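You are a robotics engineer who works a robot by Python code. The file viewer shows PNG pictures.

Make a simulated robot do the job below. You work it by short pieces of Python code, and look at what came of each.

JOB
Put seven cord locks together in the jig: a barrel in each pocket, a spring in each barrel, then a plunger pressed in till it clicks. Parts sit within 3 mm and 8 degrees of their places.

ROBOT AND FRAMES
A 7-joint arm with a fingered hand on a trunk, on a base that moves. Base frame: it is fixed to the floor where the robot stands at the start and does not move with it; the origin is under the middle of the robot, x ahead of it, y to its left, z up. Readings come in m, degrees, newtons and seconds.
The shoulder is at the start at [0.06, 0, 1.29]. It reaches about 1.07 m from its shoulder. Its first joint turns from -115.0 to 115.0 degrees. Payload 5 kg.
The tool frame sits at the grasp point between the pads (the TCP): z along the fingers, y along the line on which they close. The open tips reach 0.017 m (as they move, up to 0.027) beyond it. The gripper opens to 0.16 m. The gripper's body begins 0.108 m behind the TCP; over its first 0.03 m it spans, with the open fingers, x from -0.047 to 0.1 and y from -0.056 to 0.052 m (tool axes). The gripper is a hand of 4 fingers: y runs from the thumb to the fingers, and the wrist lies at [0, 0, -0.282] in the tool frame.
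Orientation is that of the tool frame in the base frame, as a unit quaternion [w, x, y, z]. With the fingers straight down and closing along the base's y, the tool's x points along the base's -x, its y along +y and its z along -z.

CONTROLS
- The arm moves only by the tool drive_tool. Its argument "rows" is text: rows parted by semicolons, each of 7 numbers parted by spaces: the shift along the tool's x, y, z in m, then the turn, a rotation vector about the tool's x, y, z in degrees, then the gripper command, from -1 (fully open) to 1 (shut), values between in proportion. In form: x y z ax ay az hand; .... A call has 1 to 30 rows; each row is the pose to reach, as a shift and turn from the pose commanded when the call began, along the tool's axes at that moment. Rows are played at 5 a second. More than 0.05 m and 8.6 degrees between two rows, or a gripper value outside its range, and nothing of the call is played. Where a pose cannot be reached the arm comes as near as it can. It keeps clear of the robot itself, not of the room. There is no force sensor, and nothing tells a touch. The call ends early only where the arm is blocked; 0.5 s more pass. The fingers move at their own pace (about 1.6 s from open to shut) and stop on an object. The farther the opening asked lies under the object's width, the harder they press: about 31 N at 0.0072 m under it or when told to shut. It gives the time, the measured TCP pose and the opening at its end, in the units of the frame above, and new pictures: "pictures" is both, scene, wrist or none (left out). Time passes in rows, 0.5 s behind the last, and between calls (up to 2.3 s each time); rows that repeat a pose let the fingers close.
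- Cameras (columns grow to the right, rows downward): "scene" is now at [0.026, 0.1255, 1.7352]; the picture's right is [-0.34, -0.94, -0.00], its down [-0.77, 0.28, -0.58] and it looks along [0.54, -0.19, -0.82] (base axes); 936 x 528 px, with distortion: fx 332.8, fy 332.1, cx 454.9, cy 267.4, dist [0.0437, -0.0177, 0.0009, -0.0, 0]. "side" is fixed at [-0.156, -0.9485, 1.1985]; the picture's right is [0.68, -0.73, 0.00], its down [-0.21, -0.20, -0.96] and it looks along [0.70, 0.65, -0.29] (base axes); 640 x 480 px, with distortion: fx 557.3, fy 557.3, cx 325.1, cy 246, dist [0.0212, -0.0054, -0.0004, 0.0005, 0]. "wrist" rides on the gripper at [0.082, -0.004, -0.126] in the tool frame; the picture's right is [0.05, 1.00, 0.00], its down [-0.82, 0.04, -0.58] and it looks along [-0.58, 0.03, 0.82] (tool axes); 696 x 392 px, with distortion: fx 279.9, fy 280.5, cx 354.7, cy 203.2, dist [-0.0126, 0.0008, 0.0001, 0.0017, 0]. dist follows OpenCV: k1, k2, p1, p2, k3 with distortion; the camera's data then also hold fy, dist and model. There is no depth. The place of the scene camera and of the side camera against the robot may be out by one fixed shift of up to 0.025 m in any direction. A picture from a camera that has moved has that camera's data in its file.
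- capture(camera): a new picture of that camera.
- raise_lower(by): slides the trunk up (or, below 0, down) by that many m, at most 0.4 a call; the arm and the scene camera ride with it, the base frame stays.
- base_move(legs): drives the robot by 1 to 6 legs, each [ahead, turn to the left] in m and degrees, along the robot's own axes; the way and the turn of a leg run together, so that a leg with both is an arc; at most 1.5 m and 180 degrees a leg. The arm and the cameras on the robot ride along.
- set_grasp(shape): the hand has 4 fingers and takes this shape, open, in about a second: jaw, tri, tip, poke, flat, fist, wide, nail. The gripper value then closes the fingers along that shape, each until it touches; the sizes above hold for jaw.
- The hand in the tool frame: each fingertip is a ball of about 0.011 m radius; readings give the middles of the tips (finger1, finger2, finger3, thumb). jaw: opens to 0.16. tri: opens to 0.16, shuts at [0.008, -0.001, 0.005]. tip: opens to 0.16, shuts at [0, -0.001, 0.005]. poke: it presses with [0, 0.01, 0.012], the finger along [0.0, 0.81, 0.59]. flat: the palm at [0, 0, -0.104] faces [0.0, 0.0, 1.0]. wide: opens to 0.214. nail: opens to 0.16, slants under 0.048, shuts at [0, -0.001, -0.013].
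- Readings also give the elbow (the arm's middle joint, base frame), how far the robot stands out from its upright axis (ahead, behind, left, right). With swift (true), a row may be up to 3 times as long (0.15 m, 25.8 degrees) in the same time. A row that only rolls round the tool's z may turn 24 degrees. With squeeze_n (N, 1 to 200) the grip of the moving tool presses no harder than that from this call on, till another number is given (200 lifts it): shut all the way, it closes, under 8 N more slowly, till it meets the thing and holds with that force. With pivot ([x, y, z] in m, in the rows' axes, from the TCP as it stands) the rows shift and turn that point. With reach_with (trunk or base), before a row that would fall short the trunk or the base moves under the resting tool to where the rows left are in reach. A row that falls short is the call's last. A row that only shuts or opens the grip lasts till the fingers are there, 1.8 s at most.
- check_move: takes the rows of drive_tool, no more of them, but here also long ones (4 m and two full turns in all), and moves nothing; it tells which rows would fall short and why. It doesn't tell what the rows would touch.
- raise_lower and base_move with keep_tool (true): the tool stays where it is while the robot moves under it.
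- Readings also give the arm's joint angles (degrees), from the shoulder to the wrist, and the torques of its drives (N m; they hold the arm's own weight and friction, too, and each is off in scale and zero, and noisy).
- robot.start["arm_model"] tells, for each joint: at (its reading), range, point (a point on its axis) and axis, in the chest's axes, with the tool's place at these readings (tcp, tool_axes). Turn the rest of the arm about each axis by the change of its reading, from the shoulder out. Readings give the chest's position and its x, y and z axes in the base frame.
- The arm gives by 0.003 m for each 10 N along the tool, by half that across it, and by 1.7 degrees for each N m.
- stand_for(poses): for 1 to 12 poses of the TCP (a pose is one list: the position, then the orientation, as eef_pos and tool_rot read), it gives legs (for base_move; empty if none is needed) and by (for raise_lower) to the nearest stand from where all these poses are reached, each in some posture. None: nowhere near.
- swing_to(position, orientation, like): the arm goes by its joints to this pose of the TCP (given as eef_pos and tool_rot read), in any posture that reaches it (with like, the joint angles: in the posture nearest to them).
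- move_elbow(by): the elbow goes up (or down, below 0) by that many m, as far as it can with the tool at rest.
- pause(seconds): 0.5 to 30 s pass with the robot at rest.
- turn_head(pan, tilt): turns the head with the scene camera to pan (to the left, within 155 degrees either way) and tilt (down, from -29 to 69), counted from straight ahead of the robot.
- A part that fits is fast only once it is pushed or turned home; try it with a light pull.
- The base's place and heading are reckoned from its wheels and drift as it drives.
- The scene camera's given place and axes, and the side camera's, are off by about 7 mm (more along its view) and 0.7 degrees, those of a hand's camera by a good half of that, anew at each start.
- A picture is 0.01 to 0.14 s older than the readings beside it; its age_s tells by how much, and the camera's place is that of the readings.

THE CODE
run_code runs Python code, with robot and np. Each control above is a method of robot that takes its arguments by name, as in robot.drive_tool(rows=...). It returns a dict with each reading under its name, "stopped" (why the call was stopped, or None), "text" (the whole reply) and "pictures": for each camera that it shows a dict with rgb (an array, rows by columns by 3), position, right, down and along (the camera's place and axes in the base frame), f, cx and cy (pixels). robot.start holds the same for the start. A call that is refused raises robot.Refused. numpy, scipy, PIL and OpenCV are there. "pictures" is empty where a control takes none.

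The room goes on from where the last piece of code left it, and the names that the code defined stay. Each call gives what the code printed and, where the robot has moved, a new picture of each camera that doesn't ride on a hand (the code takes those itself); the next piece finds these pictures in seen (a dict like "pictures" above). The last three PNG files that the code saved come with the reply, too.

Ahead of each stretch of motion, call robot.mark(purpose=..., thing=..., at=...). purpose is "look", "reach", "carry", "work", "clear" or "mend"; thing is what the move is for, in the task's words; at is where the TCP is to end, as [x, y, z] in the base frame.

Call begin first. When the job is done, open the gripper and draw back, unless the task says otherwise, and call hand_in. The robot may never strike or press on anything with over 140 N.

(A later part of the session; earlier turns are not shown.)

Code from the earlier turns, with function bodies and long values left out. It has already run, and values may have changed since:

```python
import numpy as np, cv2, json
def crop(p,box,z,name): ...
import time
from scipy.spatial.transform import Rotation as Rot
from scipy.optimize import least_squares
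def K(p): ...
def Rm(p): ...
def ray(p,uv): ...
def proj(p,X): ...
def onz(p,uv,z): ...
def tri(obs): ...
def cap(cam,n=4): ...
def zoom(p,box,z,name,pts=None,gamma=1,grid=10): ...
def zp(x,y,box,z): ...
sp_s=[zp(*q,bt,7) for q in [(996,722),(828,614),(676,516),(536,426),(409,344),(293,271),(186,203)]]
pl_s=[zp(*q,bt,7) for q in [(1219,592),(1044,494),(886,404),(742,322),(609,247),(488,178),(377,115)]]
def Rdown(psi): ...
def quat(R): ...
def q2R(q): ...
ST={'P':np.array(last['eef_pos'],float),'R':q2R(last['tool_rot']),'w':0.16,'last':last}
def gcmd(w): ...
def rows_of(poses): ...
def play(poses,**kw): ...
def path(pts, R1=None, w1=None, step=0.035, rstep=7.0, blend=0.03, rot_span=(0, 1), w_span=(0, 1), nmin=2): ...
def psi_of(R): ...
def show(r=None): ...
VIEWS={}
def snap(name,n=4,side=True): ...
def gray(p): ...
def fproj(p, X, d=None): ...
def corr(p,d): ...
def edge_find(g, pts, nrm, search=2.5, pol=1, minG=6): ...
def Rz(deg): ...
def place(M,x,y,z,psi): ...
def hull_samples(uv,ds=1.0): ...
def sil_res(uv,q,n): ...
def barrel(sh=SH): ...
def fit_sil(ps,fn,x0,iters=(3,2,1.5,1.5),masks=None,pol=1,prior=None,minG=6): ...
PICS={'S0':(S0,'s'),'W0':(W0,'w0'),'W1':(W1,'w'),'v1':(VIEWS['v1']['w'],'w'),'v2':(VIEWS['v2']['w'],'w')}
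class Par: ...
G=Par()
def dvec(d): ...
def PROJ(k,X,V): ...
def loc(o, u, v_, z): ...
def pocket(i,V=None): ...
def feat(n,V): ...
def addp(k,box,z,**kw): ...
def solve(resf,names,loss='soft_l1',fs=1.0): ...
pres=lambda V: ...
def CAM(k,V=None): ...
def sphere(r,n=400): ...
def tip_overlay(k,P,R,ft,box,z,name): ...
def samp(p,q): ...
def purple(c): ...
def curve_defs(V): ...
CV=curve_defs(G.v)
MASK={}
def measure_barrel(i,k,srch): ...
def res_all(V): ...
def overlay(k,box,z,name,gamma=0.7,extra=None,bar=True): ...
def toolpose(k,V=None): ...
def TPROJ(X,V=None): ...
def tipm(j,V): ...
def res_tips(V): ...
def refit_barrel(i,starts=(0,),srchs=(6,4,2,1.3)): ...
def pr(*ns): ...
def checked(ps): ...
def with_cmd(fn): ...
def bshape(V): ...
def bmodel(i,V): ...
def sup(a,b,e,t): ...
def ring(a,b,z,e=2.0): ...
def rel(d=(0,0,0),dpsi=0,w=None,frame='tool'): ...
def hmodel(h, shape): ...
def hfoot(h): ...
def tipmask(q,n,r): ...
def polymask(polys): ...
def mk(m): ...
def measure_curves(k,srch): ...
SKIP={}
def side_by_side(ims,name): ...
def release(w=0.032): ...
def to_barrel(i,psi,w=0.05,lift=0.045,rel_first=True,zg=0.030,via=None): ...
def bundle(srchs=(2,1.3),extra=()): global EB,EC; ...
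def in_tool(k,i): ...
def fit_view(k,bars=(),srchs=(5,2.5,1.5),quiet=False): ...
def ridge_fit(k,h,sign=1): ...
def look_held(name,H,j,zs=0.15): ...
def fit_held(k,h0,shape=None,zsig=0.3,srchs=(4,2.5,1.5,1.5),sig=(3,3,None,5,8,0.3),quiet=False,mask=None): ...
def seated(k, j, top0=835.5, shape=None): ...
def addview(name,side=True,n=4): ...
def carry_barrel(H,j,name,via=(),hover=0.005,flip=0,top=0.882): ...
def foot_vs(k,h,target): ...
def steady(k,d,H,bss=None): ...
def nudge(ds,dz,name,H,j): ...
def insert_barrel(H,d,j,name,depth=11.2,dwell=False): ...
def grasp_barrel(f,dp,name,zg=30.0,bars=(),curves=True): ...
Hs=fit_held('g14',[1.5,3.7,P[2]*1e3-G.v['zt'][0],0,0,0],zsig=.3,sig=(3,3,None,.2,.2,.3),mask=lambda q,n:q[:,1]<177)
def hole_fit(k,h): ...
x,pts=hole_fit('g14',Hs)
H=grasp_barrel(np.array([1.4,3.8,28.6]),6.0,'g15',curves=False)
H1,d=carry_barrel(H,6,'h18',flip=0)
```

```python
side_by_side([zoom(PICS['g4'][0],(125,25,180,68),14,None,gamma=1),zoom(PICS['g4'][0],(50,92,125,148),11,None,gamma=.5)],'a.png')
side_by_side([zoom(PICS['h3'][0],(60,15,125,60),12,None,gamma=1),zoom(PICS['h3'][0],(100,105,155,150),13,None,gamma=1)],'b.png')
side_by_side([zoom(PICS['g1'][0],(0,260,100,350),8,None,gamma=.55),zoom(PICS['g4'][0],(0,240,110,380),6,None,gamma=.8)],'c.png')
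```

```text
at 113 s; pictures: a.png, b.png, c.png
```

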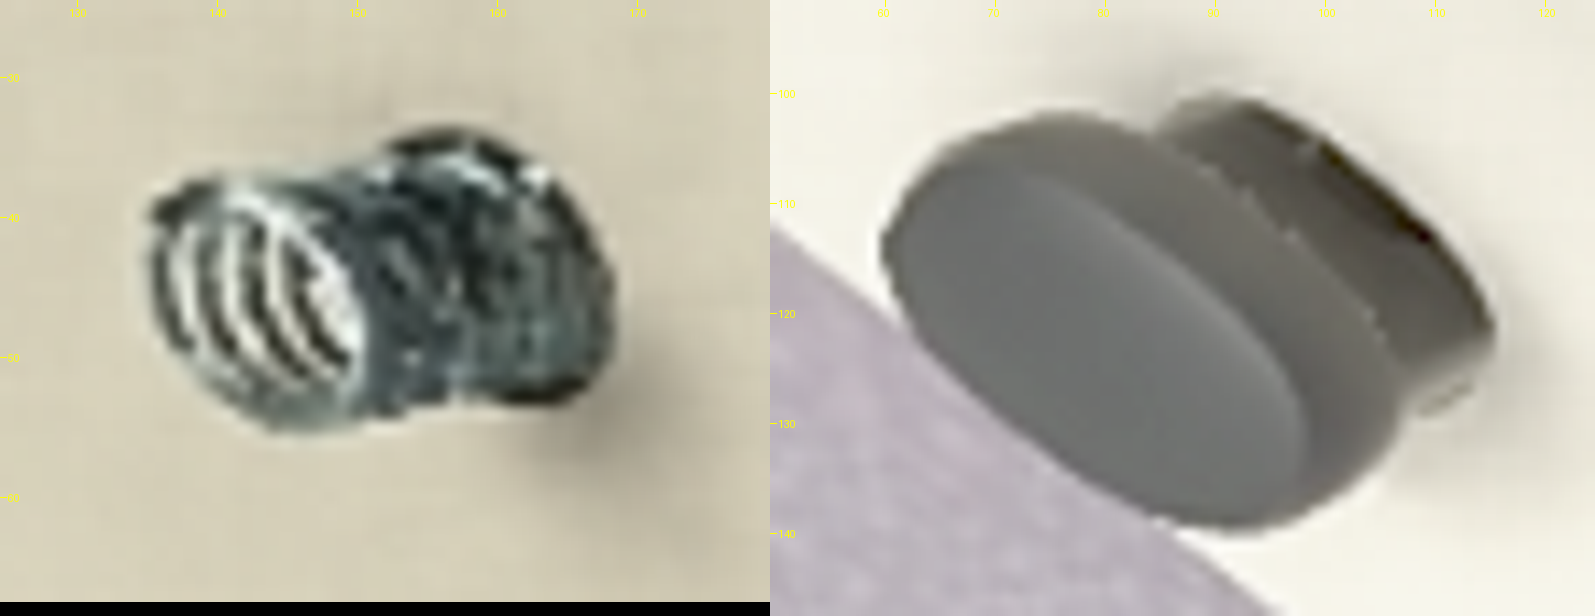

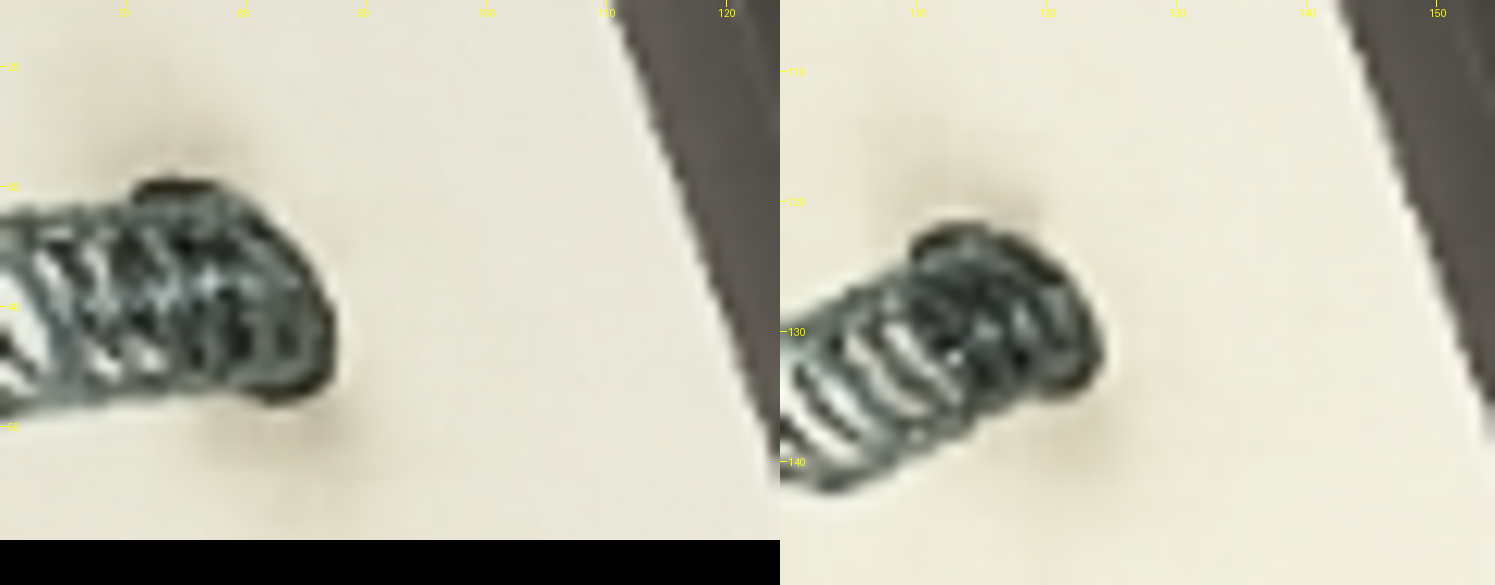

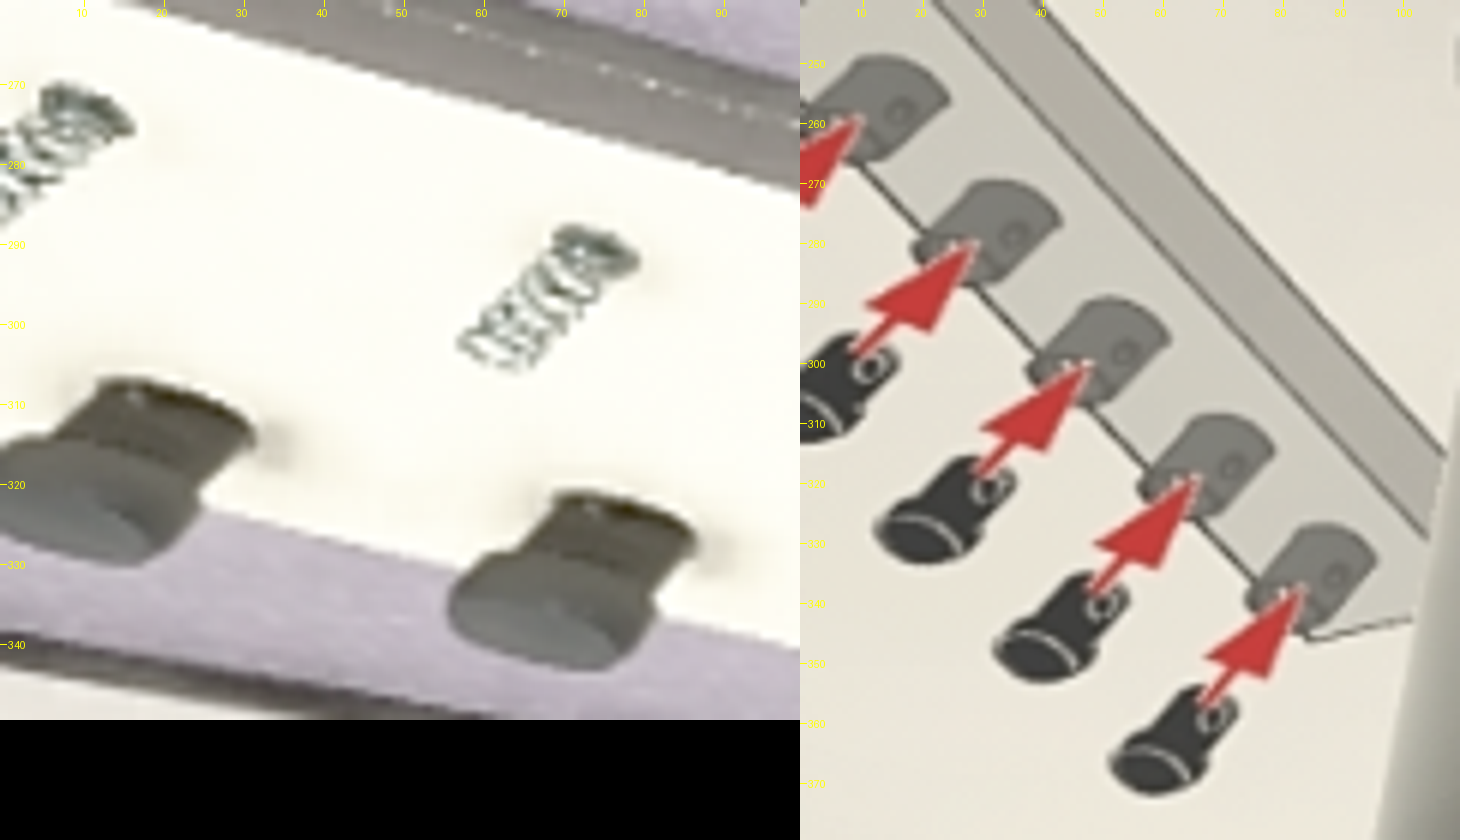

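```python
def tloc(X,o=None):
    o=G.v['tray'] if o is None else o; a=np.radians(o[2]); n=np.array([np.cos(a),np.sin(a)]); t=np.array([n[1],-n[0]]); d=np.array(X[:2])*1e3-o[:2]; return np.array([d@t,-d@n]).round(2)
ztr=G.v['tray'][3]/1e3
print([tloc(onz(CAM('S0'),q,ztr)).tolist() for q in sp_s])
print('g4 hole',tloc(onz(CAM('g4'),(159.5,43.5),ztr)),'h3',tloc(onz(CAM('h3'),(78.5,38.7),ztr)),tloc(onz(CAM('h3'),(116.5,128.5),ztr)))
for z in(0.826,0.828,0.830): print(z,'spring top',tloc(onz(CAM('g4'),(143.7,46),z)),'cap',tloc(onz(CAM('g4'),(79.5,122.5),z)),[tloc(onz(CAM('S0'),q,z)).tolist() for q in pl_s[::3]])
G.add('spr',[45,0,-27.5,4.7,3.8,16],[2,3,3,1,1,3])  # pitch,u0,v0,hole r,spring r,top height
G.add('plg',[45,0,27.5,10,8.5,17,5,1.0,2.3],[2,3,3,2,2,3,2,1,.4]) # pitch,u0,v0,cap a,b,top height,cap thickness,chamfer,exp
G.add('plh',[8.3,6.8,2.5],[1.5,1.5,.4])
def sp_pos(i,V=None): V=V or G.v; return loc(V['tray'],(i-3)*V['spr'][0]+V['spr'][1],V['spr'][2],V['tray'][3])
def pl_pos(i,V=None): V=V or G.v; return loc(V['tray'],(i-3)*V['plg'][0]+V['plg'][1],V['plg'][2],V['tray'][3])
def cap_shape(V):
    _,_,_,a,b_,h,th,c,e=V['plg']; return np.r_[ring((a-c)/1e3,(b_-c)/1e3,0,e),ring(a/1e3,b_/1e3,-abs(c)/1e3,e),ring(a/1e3,b_/1e3,-th/1e3,e)]
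def prim(kind,i,V):
    if kind=='sh': return sp_pos(i,V)+ring(V['spr'][3]/1e3,V['spr'][3]/1e3,0)
    if kind=='st': r=V['spr'][4]/1e3;h=V['spr'][5]/1e3; return sp_pos(i,V)+np.r_[ring(r,r,h),ring(r,r,h-.006)]
    if kind=='pc': return pl_pos(i,V)+(cap_shape(V)+[0,0,V['plg'][5]/1e3])@Rz(V['tray'][2]-90).T
    if kind=='ph': return pl_pos(i,V)+ring(V['plh'][0]/1e3,V['plh'][1]/1e3,0,V['plh'][2])@Rz(V['tray'][2]-90).T
def meas_prim(k,kind,i,srch,mask=None):
    V=G.v; M=prim(kind,i,V); p=PICS[k][0]; c=CAM(k)
    if ((M.mean(0)-c['position'])@c['along'])<0.5*np.linalg.norm(M.mean(0)-c['position']): return (k,kind,i,np.zeros((0,2)),np.zeros((0,2)))
    pts,n=hull_samples(PROJ(k,M,V),1.2); ax=np.diff(PROJ(k,[M.mean(0),M.mean(0)+[0,0,.001]],V),axis=0)[0]; ax/=np.linalg.norm(ax)
    q,ok,_=edge_find(gray(p),pts,n,srch,1,6); ca=n@ax
    ok&=(ca<-0.1) if kind[1]=='h' else (ca>-0.25)
    ok&=samp(p,q+2*n).mean(1)>100
    if k in MASK: ok&=MASK[k](q)
    return (k,kind,i,q[ok],n[ok])
TV={'g4':[6],'h1':[4,5,6],'h3':[4,5,6],'v1':[2,3,4,5,6],'S0':range(7),'v2':[2,3],'h8':[6],'h4':[5,6]}
t0=time.time()
for srch in(4,2.5,1.5):
    EP=[e for e in[meas_prim(k,kind,i,srch) for k in TV for i in TV[k] for kind in('sh','st','pc','ph') if not(k=='S0' and kind=='st')] if len(e[3])>3]
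    rp=lambda V:np.concatenate([(sil_res(PROJ(k,prim(kind,i,V),V),q,n)-0.2)/0.4 for k,kind,i,q,n in EP])
    o=solve(rp,['spr','plg','plh'],fs=srch); print(o.cost,len(o.fun),time.time()-t0)
pr('spr','plg','plh')
def tray_overlay(k,box,z,name=None,gamma=.7,ids=range(7)):
    return zoom(PICS[k][0],box,z,name,gamma=gamma,pts=np.concatenate([PROJ(k,prim(kind,i,G.v)[::4],G.v) for i in ids for kind in('sh','st','pc','ph')]))
tray_overlay('g4',(50,20,180,150),8,'a.png'); tray_overlay('h1',(0,15,180,250),5,'b.png',ids=[3,4,5,6]); tray_overlay('S0',(450,325,545,392),14,'c.png')
```

```text
[[-134.58, -27.74], [-89.71, -27.7], [-44.73, -27.58], [0.79, -27.54], [46.21, -27.38], [90.62, -27.84], [135.41, -28.07]]
g4 hole [135.11 -28.33] h3 [  0.99 -29.72] [ 45.82 -29.52]
0.826 spring top [135.94 -29.94] cap [135.31  26.18] [[-137.03, 25.07], [-3.07, 25.07], [131.11, 25.2]]
0.828 spring top [136.59 -31.12] cap [135.97  24.16] [[-139.5, 22.08], [-6.27, 22.08], [127.18, 22.21]]
0.83 spring top [137.24 -32.3 ] cap [136.63  22.14] [[-141.97, 19.09], [-9.46, 19.09], [123.26, 19.22]]
2368.3037683893804 1395 14.021019697189331
897.7787227016204 1707 22.81172204017639
282.04607744493563 1514 34.73889446258545
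spr [ 44.98   0.35 -28.37   3.97   3.45  12.69] +- [0.01 0.03 0.03 0.03 0.02 0.06]
plg [45.    0.26 27.59  9.16  7.99 13.86  4.63  1.14  2.43] +- [0.01 0.03 0.05 0.04 0.07 0.14 0.64 0.16 0.05]
plh [7.63 6.06 2.66] +- [0.04 0.07 0.08]
at 113 s; pictures: a.png, b.png, c.png
```

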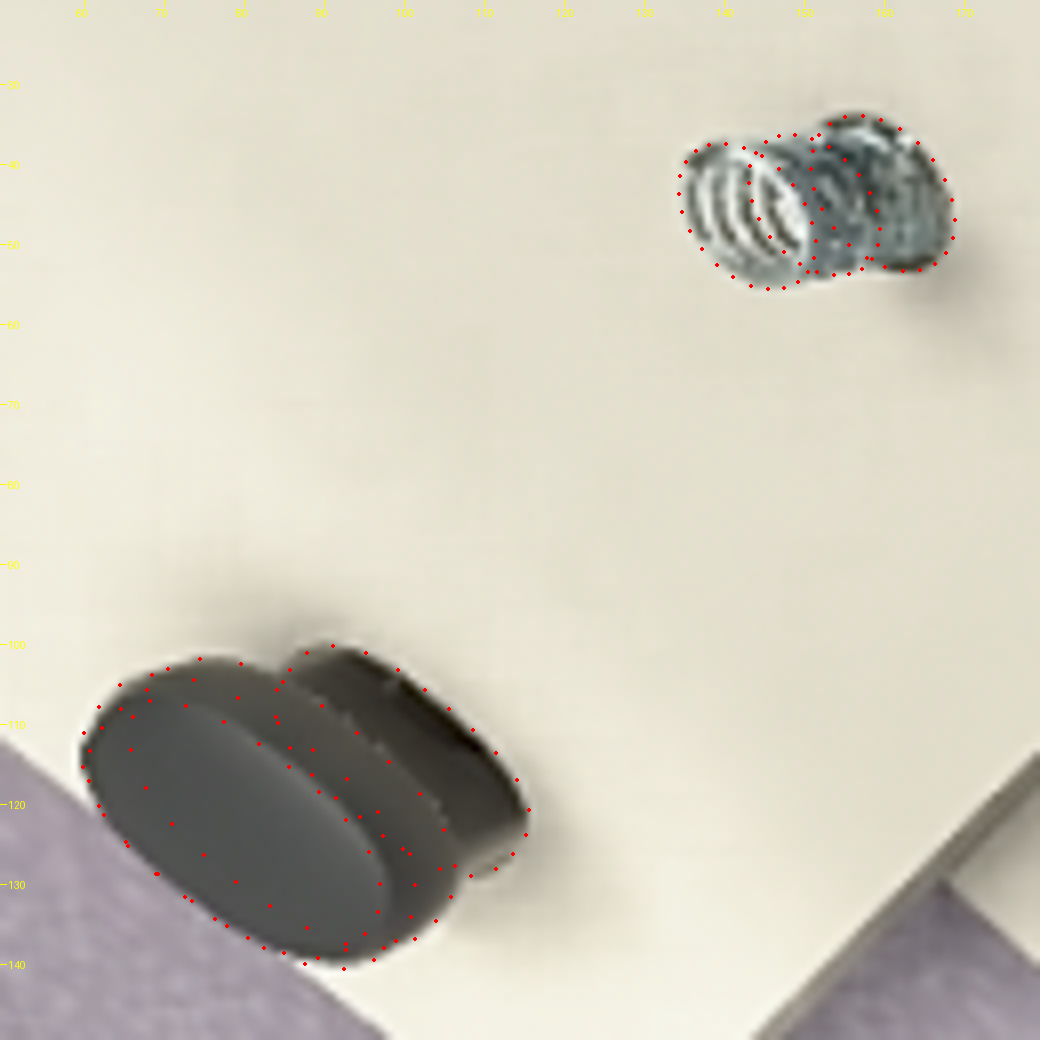

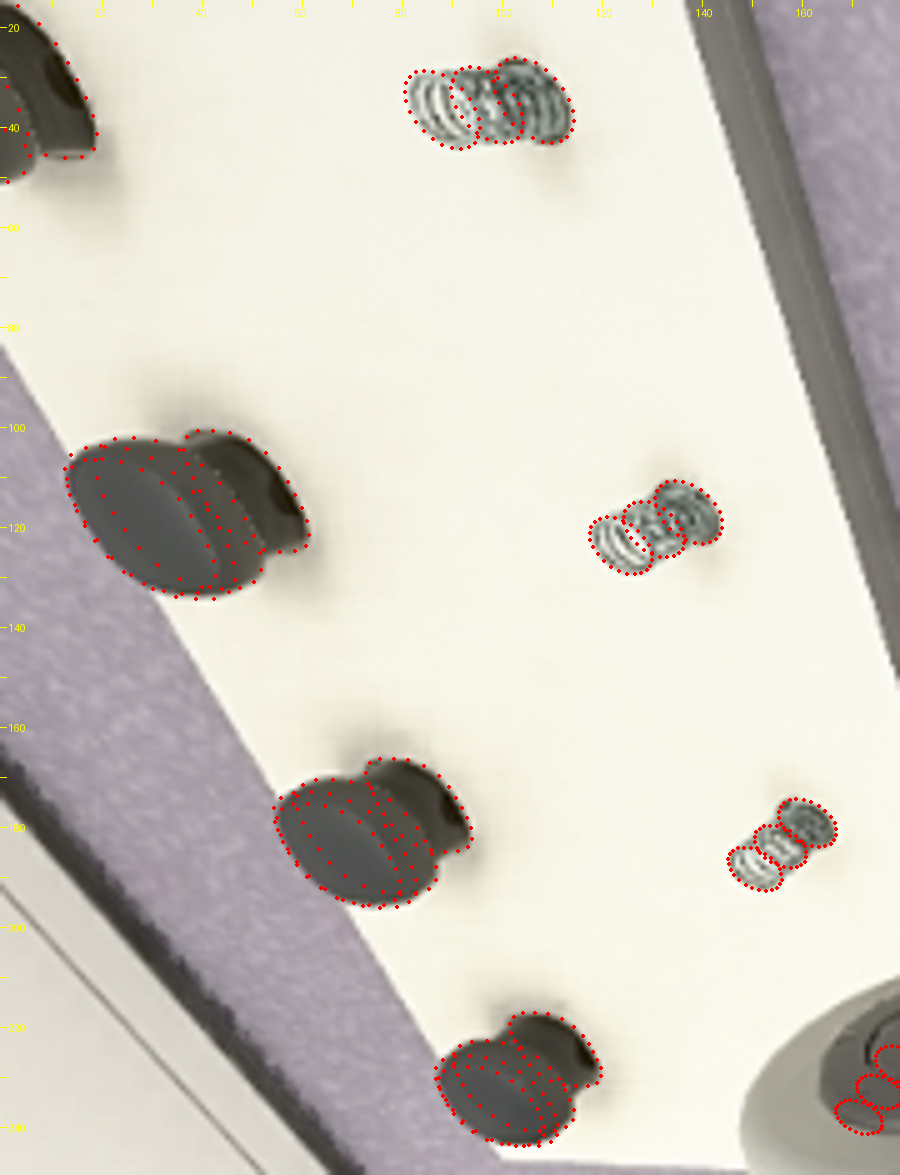

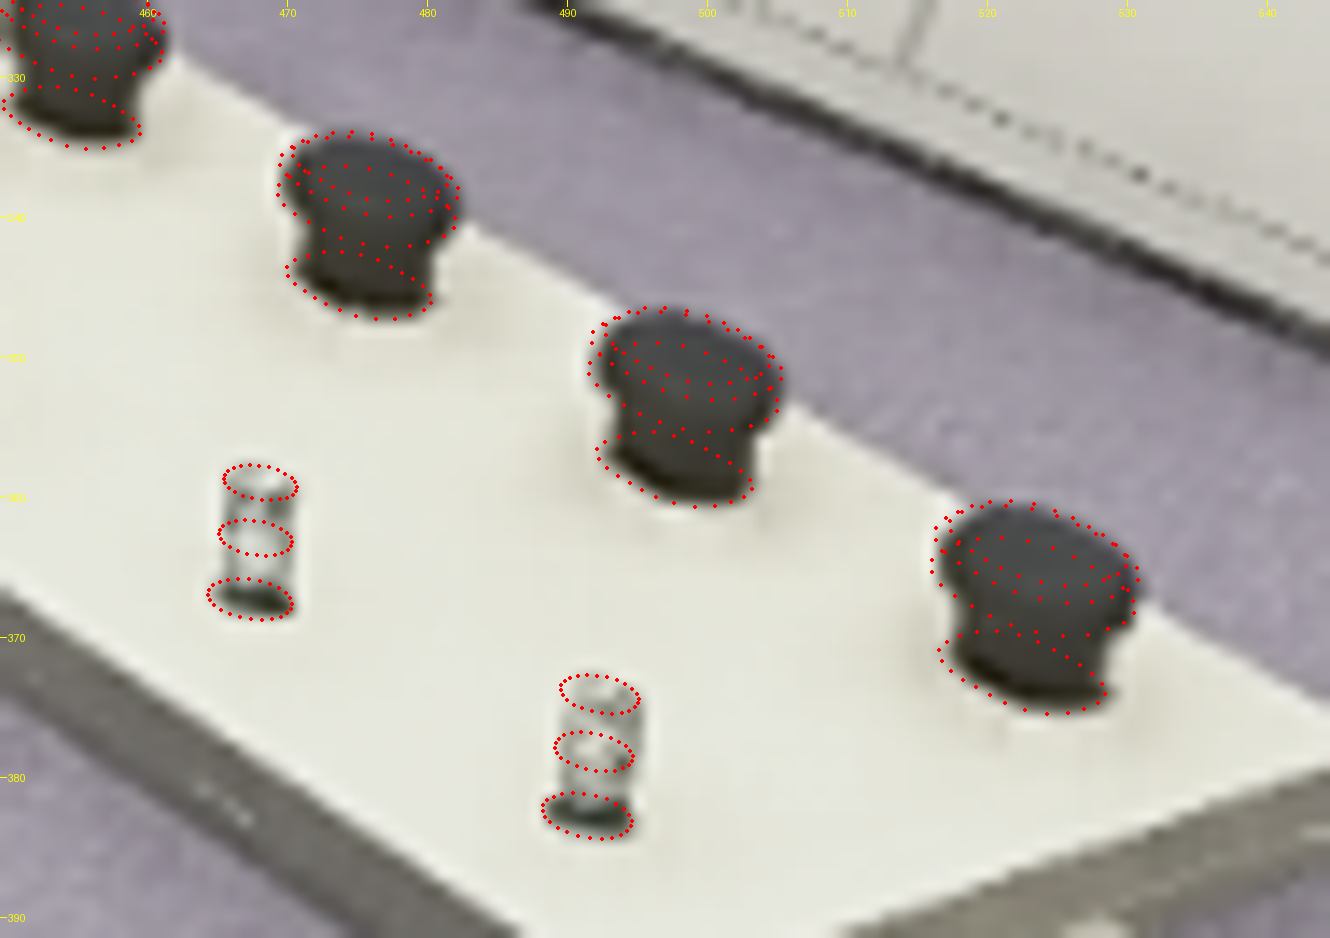

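```python
ims=[]
for k,j in(('h8',0),('h10',1),('h13',2),('h18',4),('h18',5),('h13',3),('h8',1),('h19',5)):
    c=PROJ(k,pocket(j)+[0,0,0.018],G.v)[0]; print(k,j,c.round(1))
    ims.append(zoom(PICS[k][0],(c[0]-22,max(c[1]-28,0),c[0]+22,max(c[1]-28,0)+54),9,None,gamma=.45))
side_by_side(ims[:4],'a.png'); side_by_side(ims[4:],'b.png')
zoom(PICS['v1'][0],(0,280,60,325),16,'c.png',gamma=.6)
```

```text
h8 0 [349.5  -7.7]
h10 1 [342.6 -14.8]
h13 2 [346.2 -12.5]
h18 4 [351.7 -12.8]
h18 5 [347.   97.1]
h13 3 [342.7  97.8]
h8 1 [345.3 101.8]
h19 5 [342.6 110.6]
at 113 s; pictures: a.png, b.png, c.png
```

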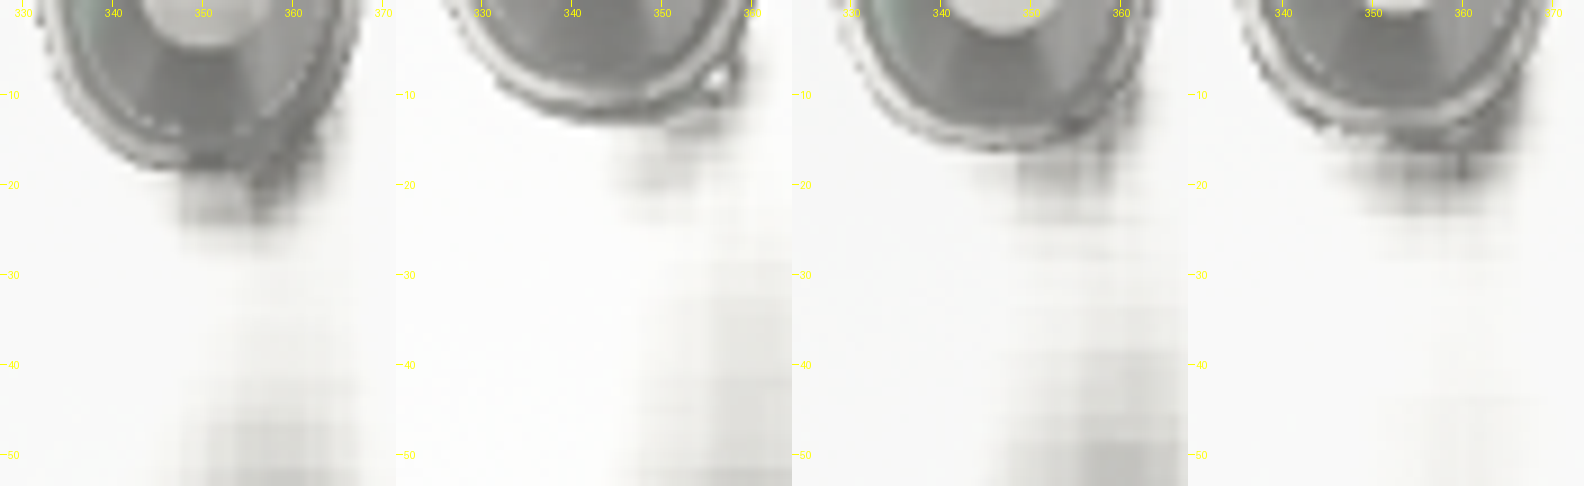

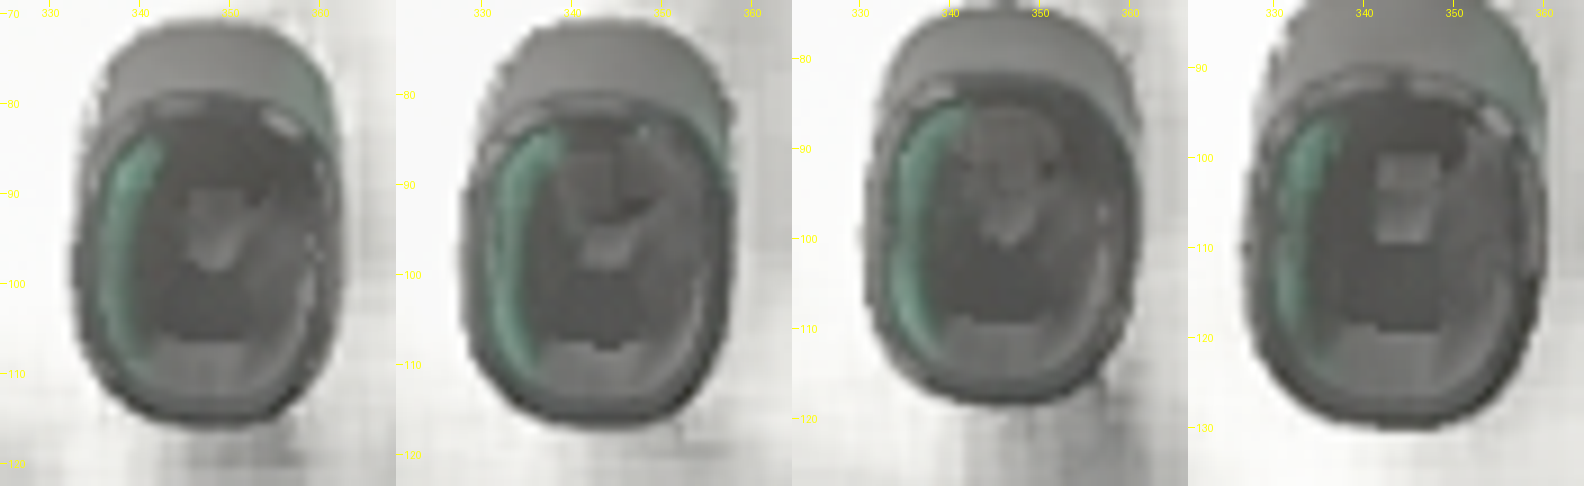

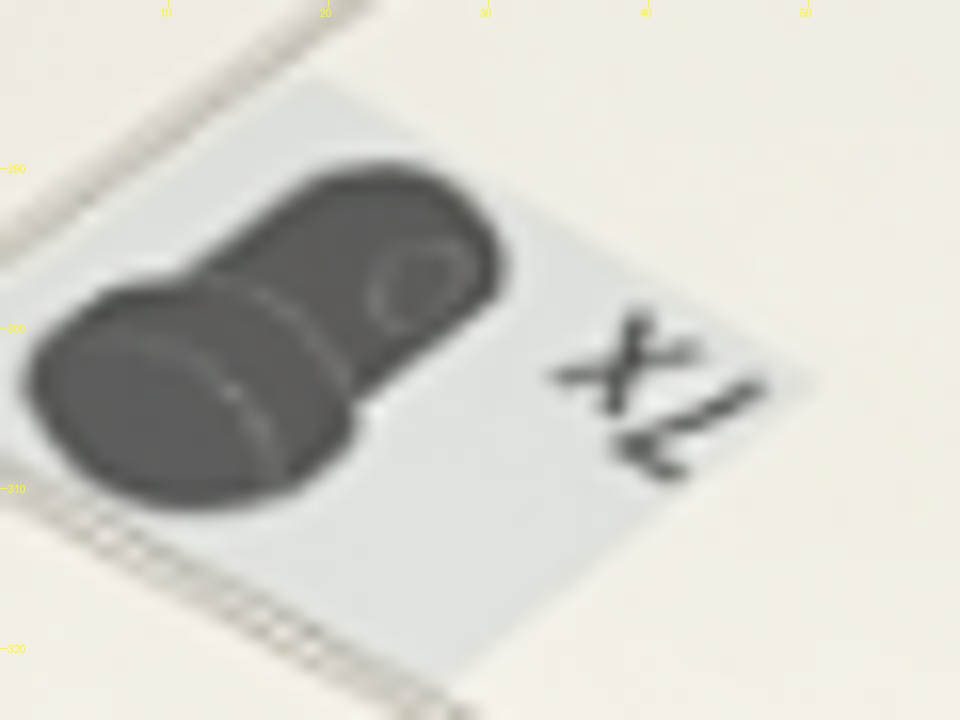

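```python
robot.mark(purpose='clear',thing='barrel',at=(ST['P']+[0,0,0.045]).tolist())
play(with_cmd([lambda:release(),lambda:path([ST['P']+[0,0,0.045]],step=0.02)]))
sp=sp_pos(6); print(sp)
robot.mark(purpose='reach',thing='spring',at=(sp+[0,0,0.002]).tolist())
r=robot.set_grasp(shape='nail'); ST['w']=0.16; ST['last']=r; print(r['text'])
BB=np.array([-0.0005,0.001,-0.002])
T=sp+[0,0,0.04]
ps=path([np.r_[T[:2],0.878],T-BB],Rdown(G.v['tray'][2]),0.017,step=0.035,blend=0.03,w_span=(0,0.75)); ps+=[ps[-1]]*2
play(checked(ps),squeeze_n=200); show()
v=addview('s1'); SKIP['s1']=tuple('P%d'%i for i in range(7))
print([seated('s1s',j) for j in range(7)])
zoom(v['w'],(0,0,696,392),2,'a.png',grid=20,gamma=0.8)
zoom(v['w'],(260,130,430,260),8,'b.png',gamma=0.6)
zoom(v['s'],(320,235,430,325),12,'c.png',gamma=0.6)
```

```text
[ 0.5476 -0.4342  0.8115]
clock: 116.2
eef_pos: [0.4872, -0.203, 0.8812]
tool_rot: [0.0, -0.58, 0.815, 0.001]
opening: 0.16
shape: nail
fingertips: [[0.0293, 0.1218, -0.012], [-0.0003, 0.0885, 0.0081], [-0.0298, 0.1254, -0.0148], [0.0001, -0.0894, 0.0061]]
joint angles: [-80.0, 96.6, -72.9, 129.7, 76.5, 97.6, 96.3]
joint torques: [-0.79, -19.26, -12.31, 4.16, -0.13, -0.09, 0.08]
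elbow: [0.3385, 0.1566, 1.2299]
trunk travel left (down, up): [-0.899, 0.091]
robot x, y, heading: [0.0514, -0.132, -21.0]
stands out: [0.538, 0.302, 0.448, 0.345]
chest position: [0.0519, -0.1316, 1.2892]
chest axes: [[0.9334, -0.3589, 0.0], [0.3589, 0.9334, -0.0002], [0.0001, 0.0002, 1.0]]
head pan, tilt: [-19.8, 54.9]
t 119.1 pos [0.5479, -0.4346, 0.8528] err mm [-0.2  0.6 -0.7] rot err [0.09 0.07 0.21] psi 160.9 open 0.0214
  tips [0.0006, 0.0191, -0.0109] [-0.0006, -0.0261, -0.013] q [-42.1, 100.8, -77.4, 103.6, 74.3, 96.6, 85.0] tq [-1.11, -24.74, -13.64, 3.84, -0.13, -0.12, 0.05] trunk [0.051, -0.131, 1.2876]
[array([ -0.08,   0.16, 835.44]), array([ -0.08,   0.09, 835.65]), array([ -0.02,   0.03, 835.56]), array([ -0.13,   0.12, 835.84]), array([ -0.13,   0.12, 835.58]), array([ -0.08,   0.08, 835.56]), array([ -0.43,   0.15, 835.89])]
at 119 s; pictures: scene, side, a.png, b.png, c.png
```

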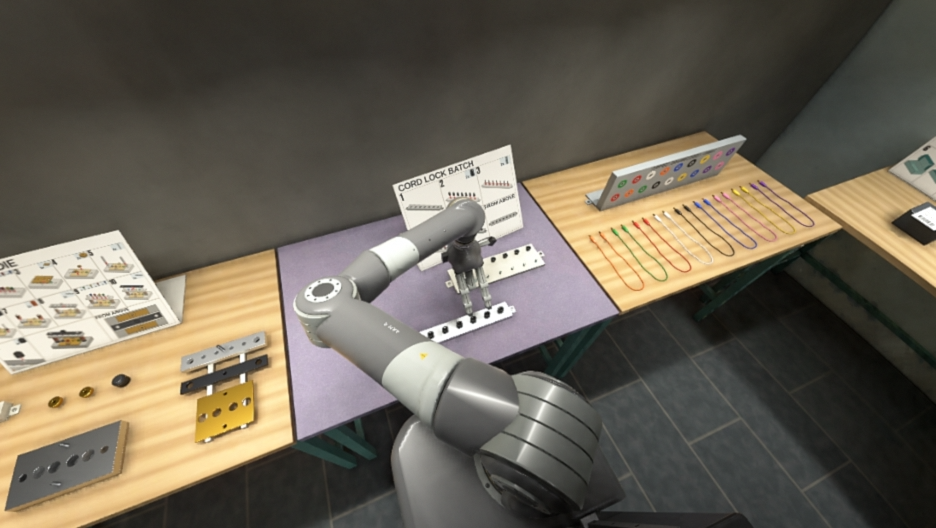

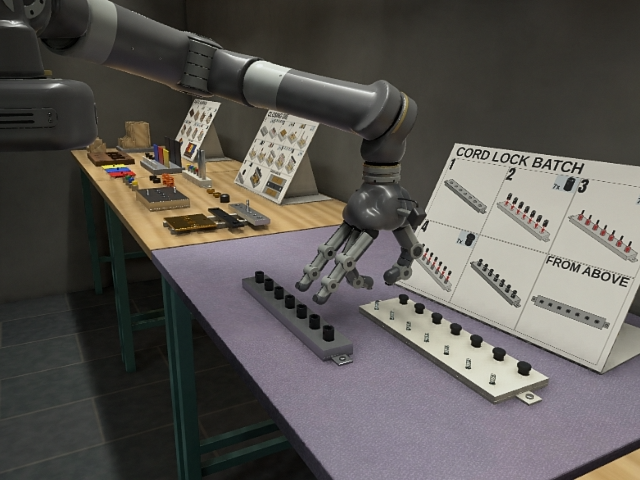

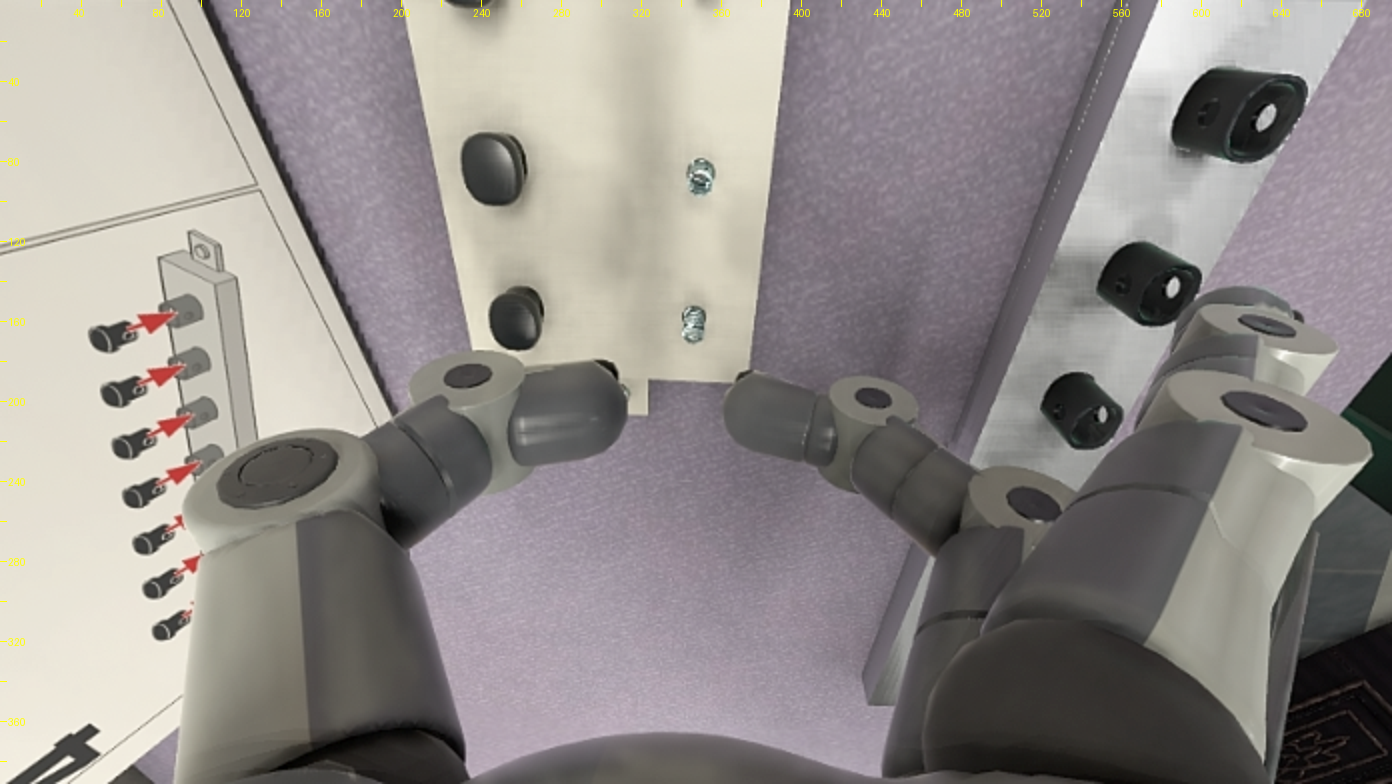

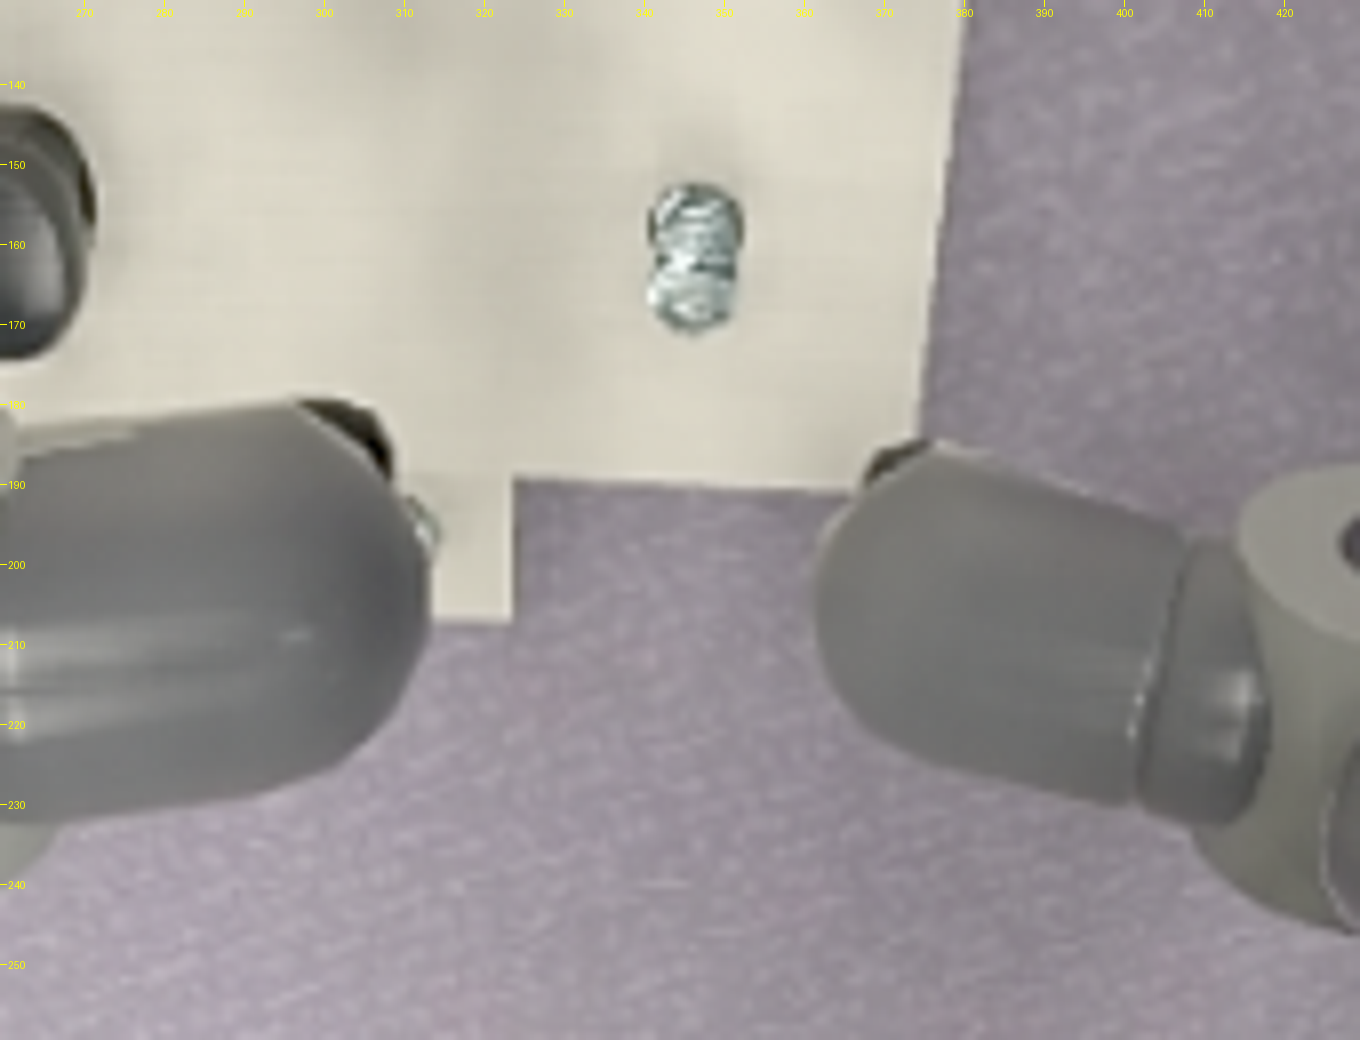

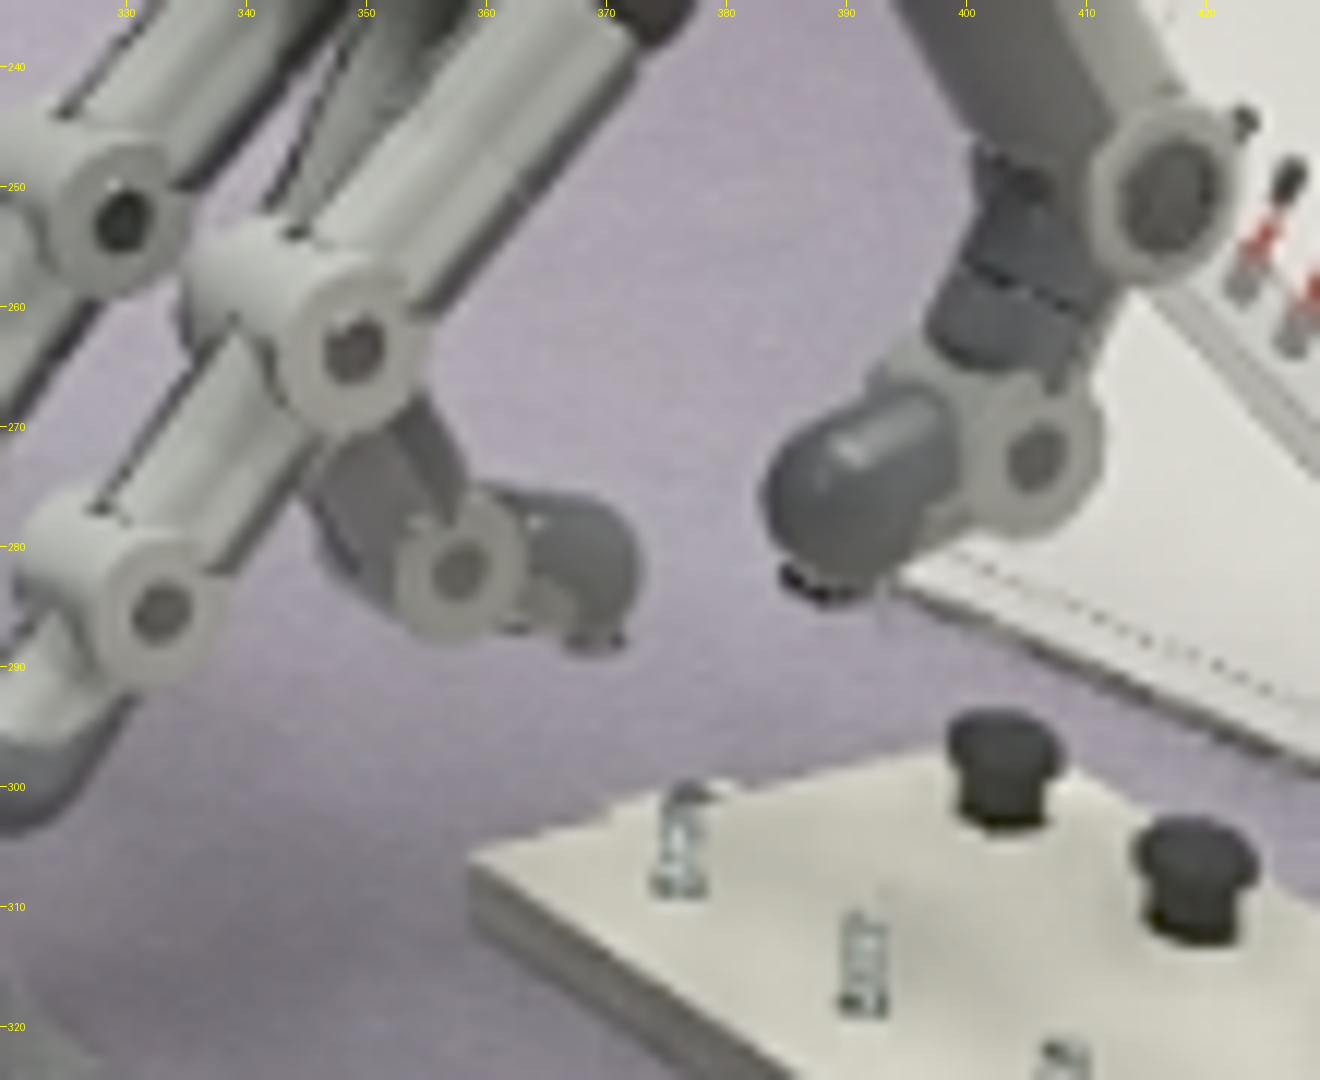

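```python
def tray_marks(k,srch,springs,plungers):
    return [e for e in [meas_prim(k,kind,i,srch) for i in springs for kind in('sh',)]+[meas_prim(k,kind,i,srch) for i in plungers for kind in('pc',)] if len(e[3])>5]
def seat_model(j,V):
    o=V.get('sb%d'%j,np.zeros(2)); pk=pocket(j,V)+Rdown(V['jig'][2])@np.r_[o,0]/1e3
    return place(bshape(V)[192:],pk[0],pk[1],0.83565-V['bsh'][2]/1e3,V['jig'][2])
def meas_seat(k,j,srch):
    V=G.v; M=seat_model(j,V); p=PICS[k][0]; c=CAM(k)
    if ((M.mean(0)-c['position'])@c['along'])<0.55*np.linalg.norm(M.mean(0)-c['position']): return (k,j,np.zeros((0,2)),np.zeros((0,2)))
    pts,n=hull_samples(PROJ(k,M,V),1.2); ax=np.diff(PROJ(k,[M.mean(0),M.mean(0)+[0,0,.001]],V),axis=0)[0]; ax/=np.linalg.norm(ax)
    q,ok,_=edge_find(gray(p),pts,n,srch,1,5); ok&=n@ax>-0.05
    if k in MASK: ok&=MASK[k](q)
    return (k,j,q[ok],n[ok])
def fit_view2(k,springs=(),plungers=(),seats=(),srchs=(5,2.5,1.5),quiet=False):
    for srch in srchs:
        E=measure_curves(k,srch); TM=tray_marks(k,srch,springs,plungers); SM=[e for e in[meas_seat(k,j,srch) for j in seats] if len(e[2])>5]
        Xc=np.concatenate([CV[n](G.v,t) for _,n,t,q,nr in E]); qc=np.concatenate([e[3] for e in E]); nc=np.concatenate([e[4] for e in E])
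        Mt_=[prim(kind,i,G.v) for _,kind,i,q,n in TM]; Ms_=[seat_model(j,G.v) for _,j,q,n in SM]
        def f(V):
            r=[(((PROJ(k,Xc,V)-qc)*nc).sum(1)-V['biasJW'][0])/0.3]
            r+=[(sil_res(PROJ(k,M,V),q,n)-0.2)/(0.5 if kind=='sh' else 0.8) for M,(_,kind,i,q,n) in zip(Mt_,TM)]
            r+=[(sil_res(PROJ(k,M,V),q,n)-0.2)/1.2 for M,(_,j,q,n) in zip(Ms_,SM)]
            return np.concatenate(r)
        o=solve(f,['n_'+k],fs=1.5*srch)
    P,R=toolpose(k); v=VIEWS[k]
    if not quiet: print(k,'tool',(P*1e3).round(2),'+-',G.sd['n_'+k][:3].round(2),'bias',((P-v['cmdP'])*1e3).round(2),Rot.from_matrix(R@v['cmdR'].T).as_rotvec(degrees=True).round(2),'rms %.2f'%np.sqrt(np.mean(o.fun**2)),[(e[1],len(e[2])) for e in E],[(e[1]+str(e[2]),len(e[3])) for e in TM],[(e[1],len(e[2])) for e in SM])
    return P,R
fit_view2('s1',range(7),range(7))
tray_overlay('s1',(220,55,400,185),8,'a.png',ids=[5,6])
robot.mark(purpose='reach',thing='spring',at=(sp+[0,0,0.0168]).tolist())
play(path([ST['P']+[0,0,0.006]],Rdown(211),rstep=8))
r=robot.set_grasp(shape='tip'); ST['w']=0.16; ST['last']=r
T=sp+Rdown(211)@[0,0.001,0]+[0,0,0.017+0.003]
ps=with_cmd([lambda:[(ST['P'].copy(),ST['R'],0.026)],lambda:path([T-BB+[0,0,0.018],T-BB],step=0.009)]); ps+=[ps[-1]]
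play(checked(ps)); show()
v=addview('s2'); SKIP['s2']=tuple('P%d'%i for i in range(7))
zoom(v['w'],(0,0,696,392),2,'b.png',grid=20,gamma=0.8)
zoom(v['s'],(335,265,420,325),14,'c.png',gamma=0.6)
```

```text
s1 tool [ 549.03 -433.42  851.99] +- [0.09 0.11 0.06] bias [ 0.97  1.82 -1.51] [0.09 0.12 0.21] rms 0.61 [('Jbd', 74), ('Jca', 40), ('Tbd', 42), ('Tdc', 10), ('Tca', 39)] [('sh5', 17), ('sh6', 11), ('pc5', 54), ('pc6', 44)] []
t 126.0 pos [0.5451, -0.4326, 0.8299] err mm [-2.1  3.2 -3.6] rot err [ 0.1  -0.06  0.18] psi 211.2 open 0.0263
  tips [0.0, 0.023, 0.0049] [0.0001, -0.0265, 0.0046] q [-40.7, 98.6, -72.7, 102.5, 76.2, 89.7, 36.6] tq [-1.49, -24.61, -13.19, 3.15, -0.1, -0.2, 0.1] trunk [0.0516, -0.1313, 1.2906]
at 126 s; pictures: scene, side, a.png, b.png, c.png
```

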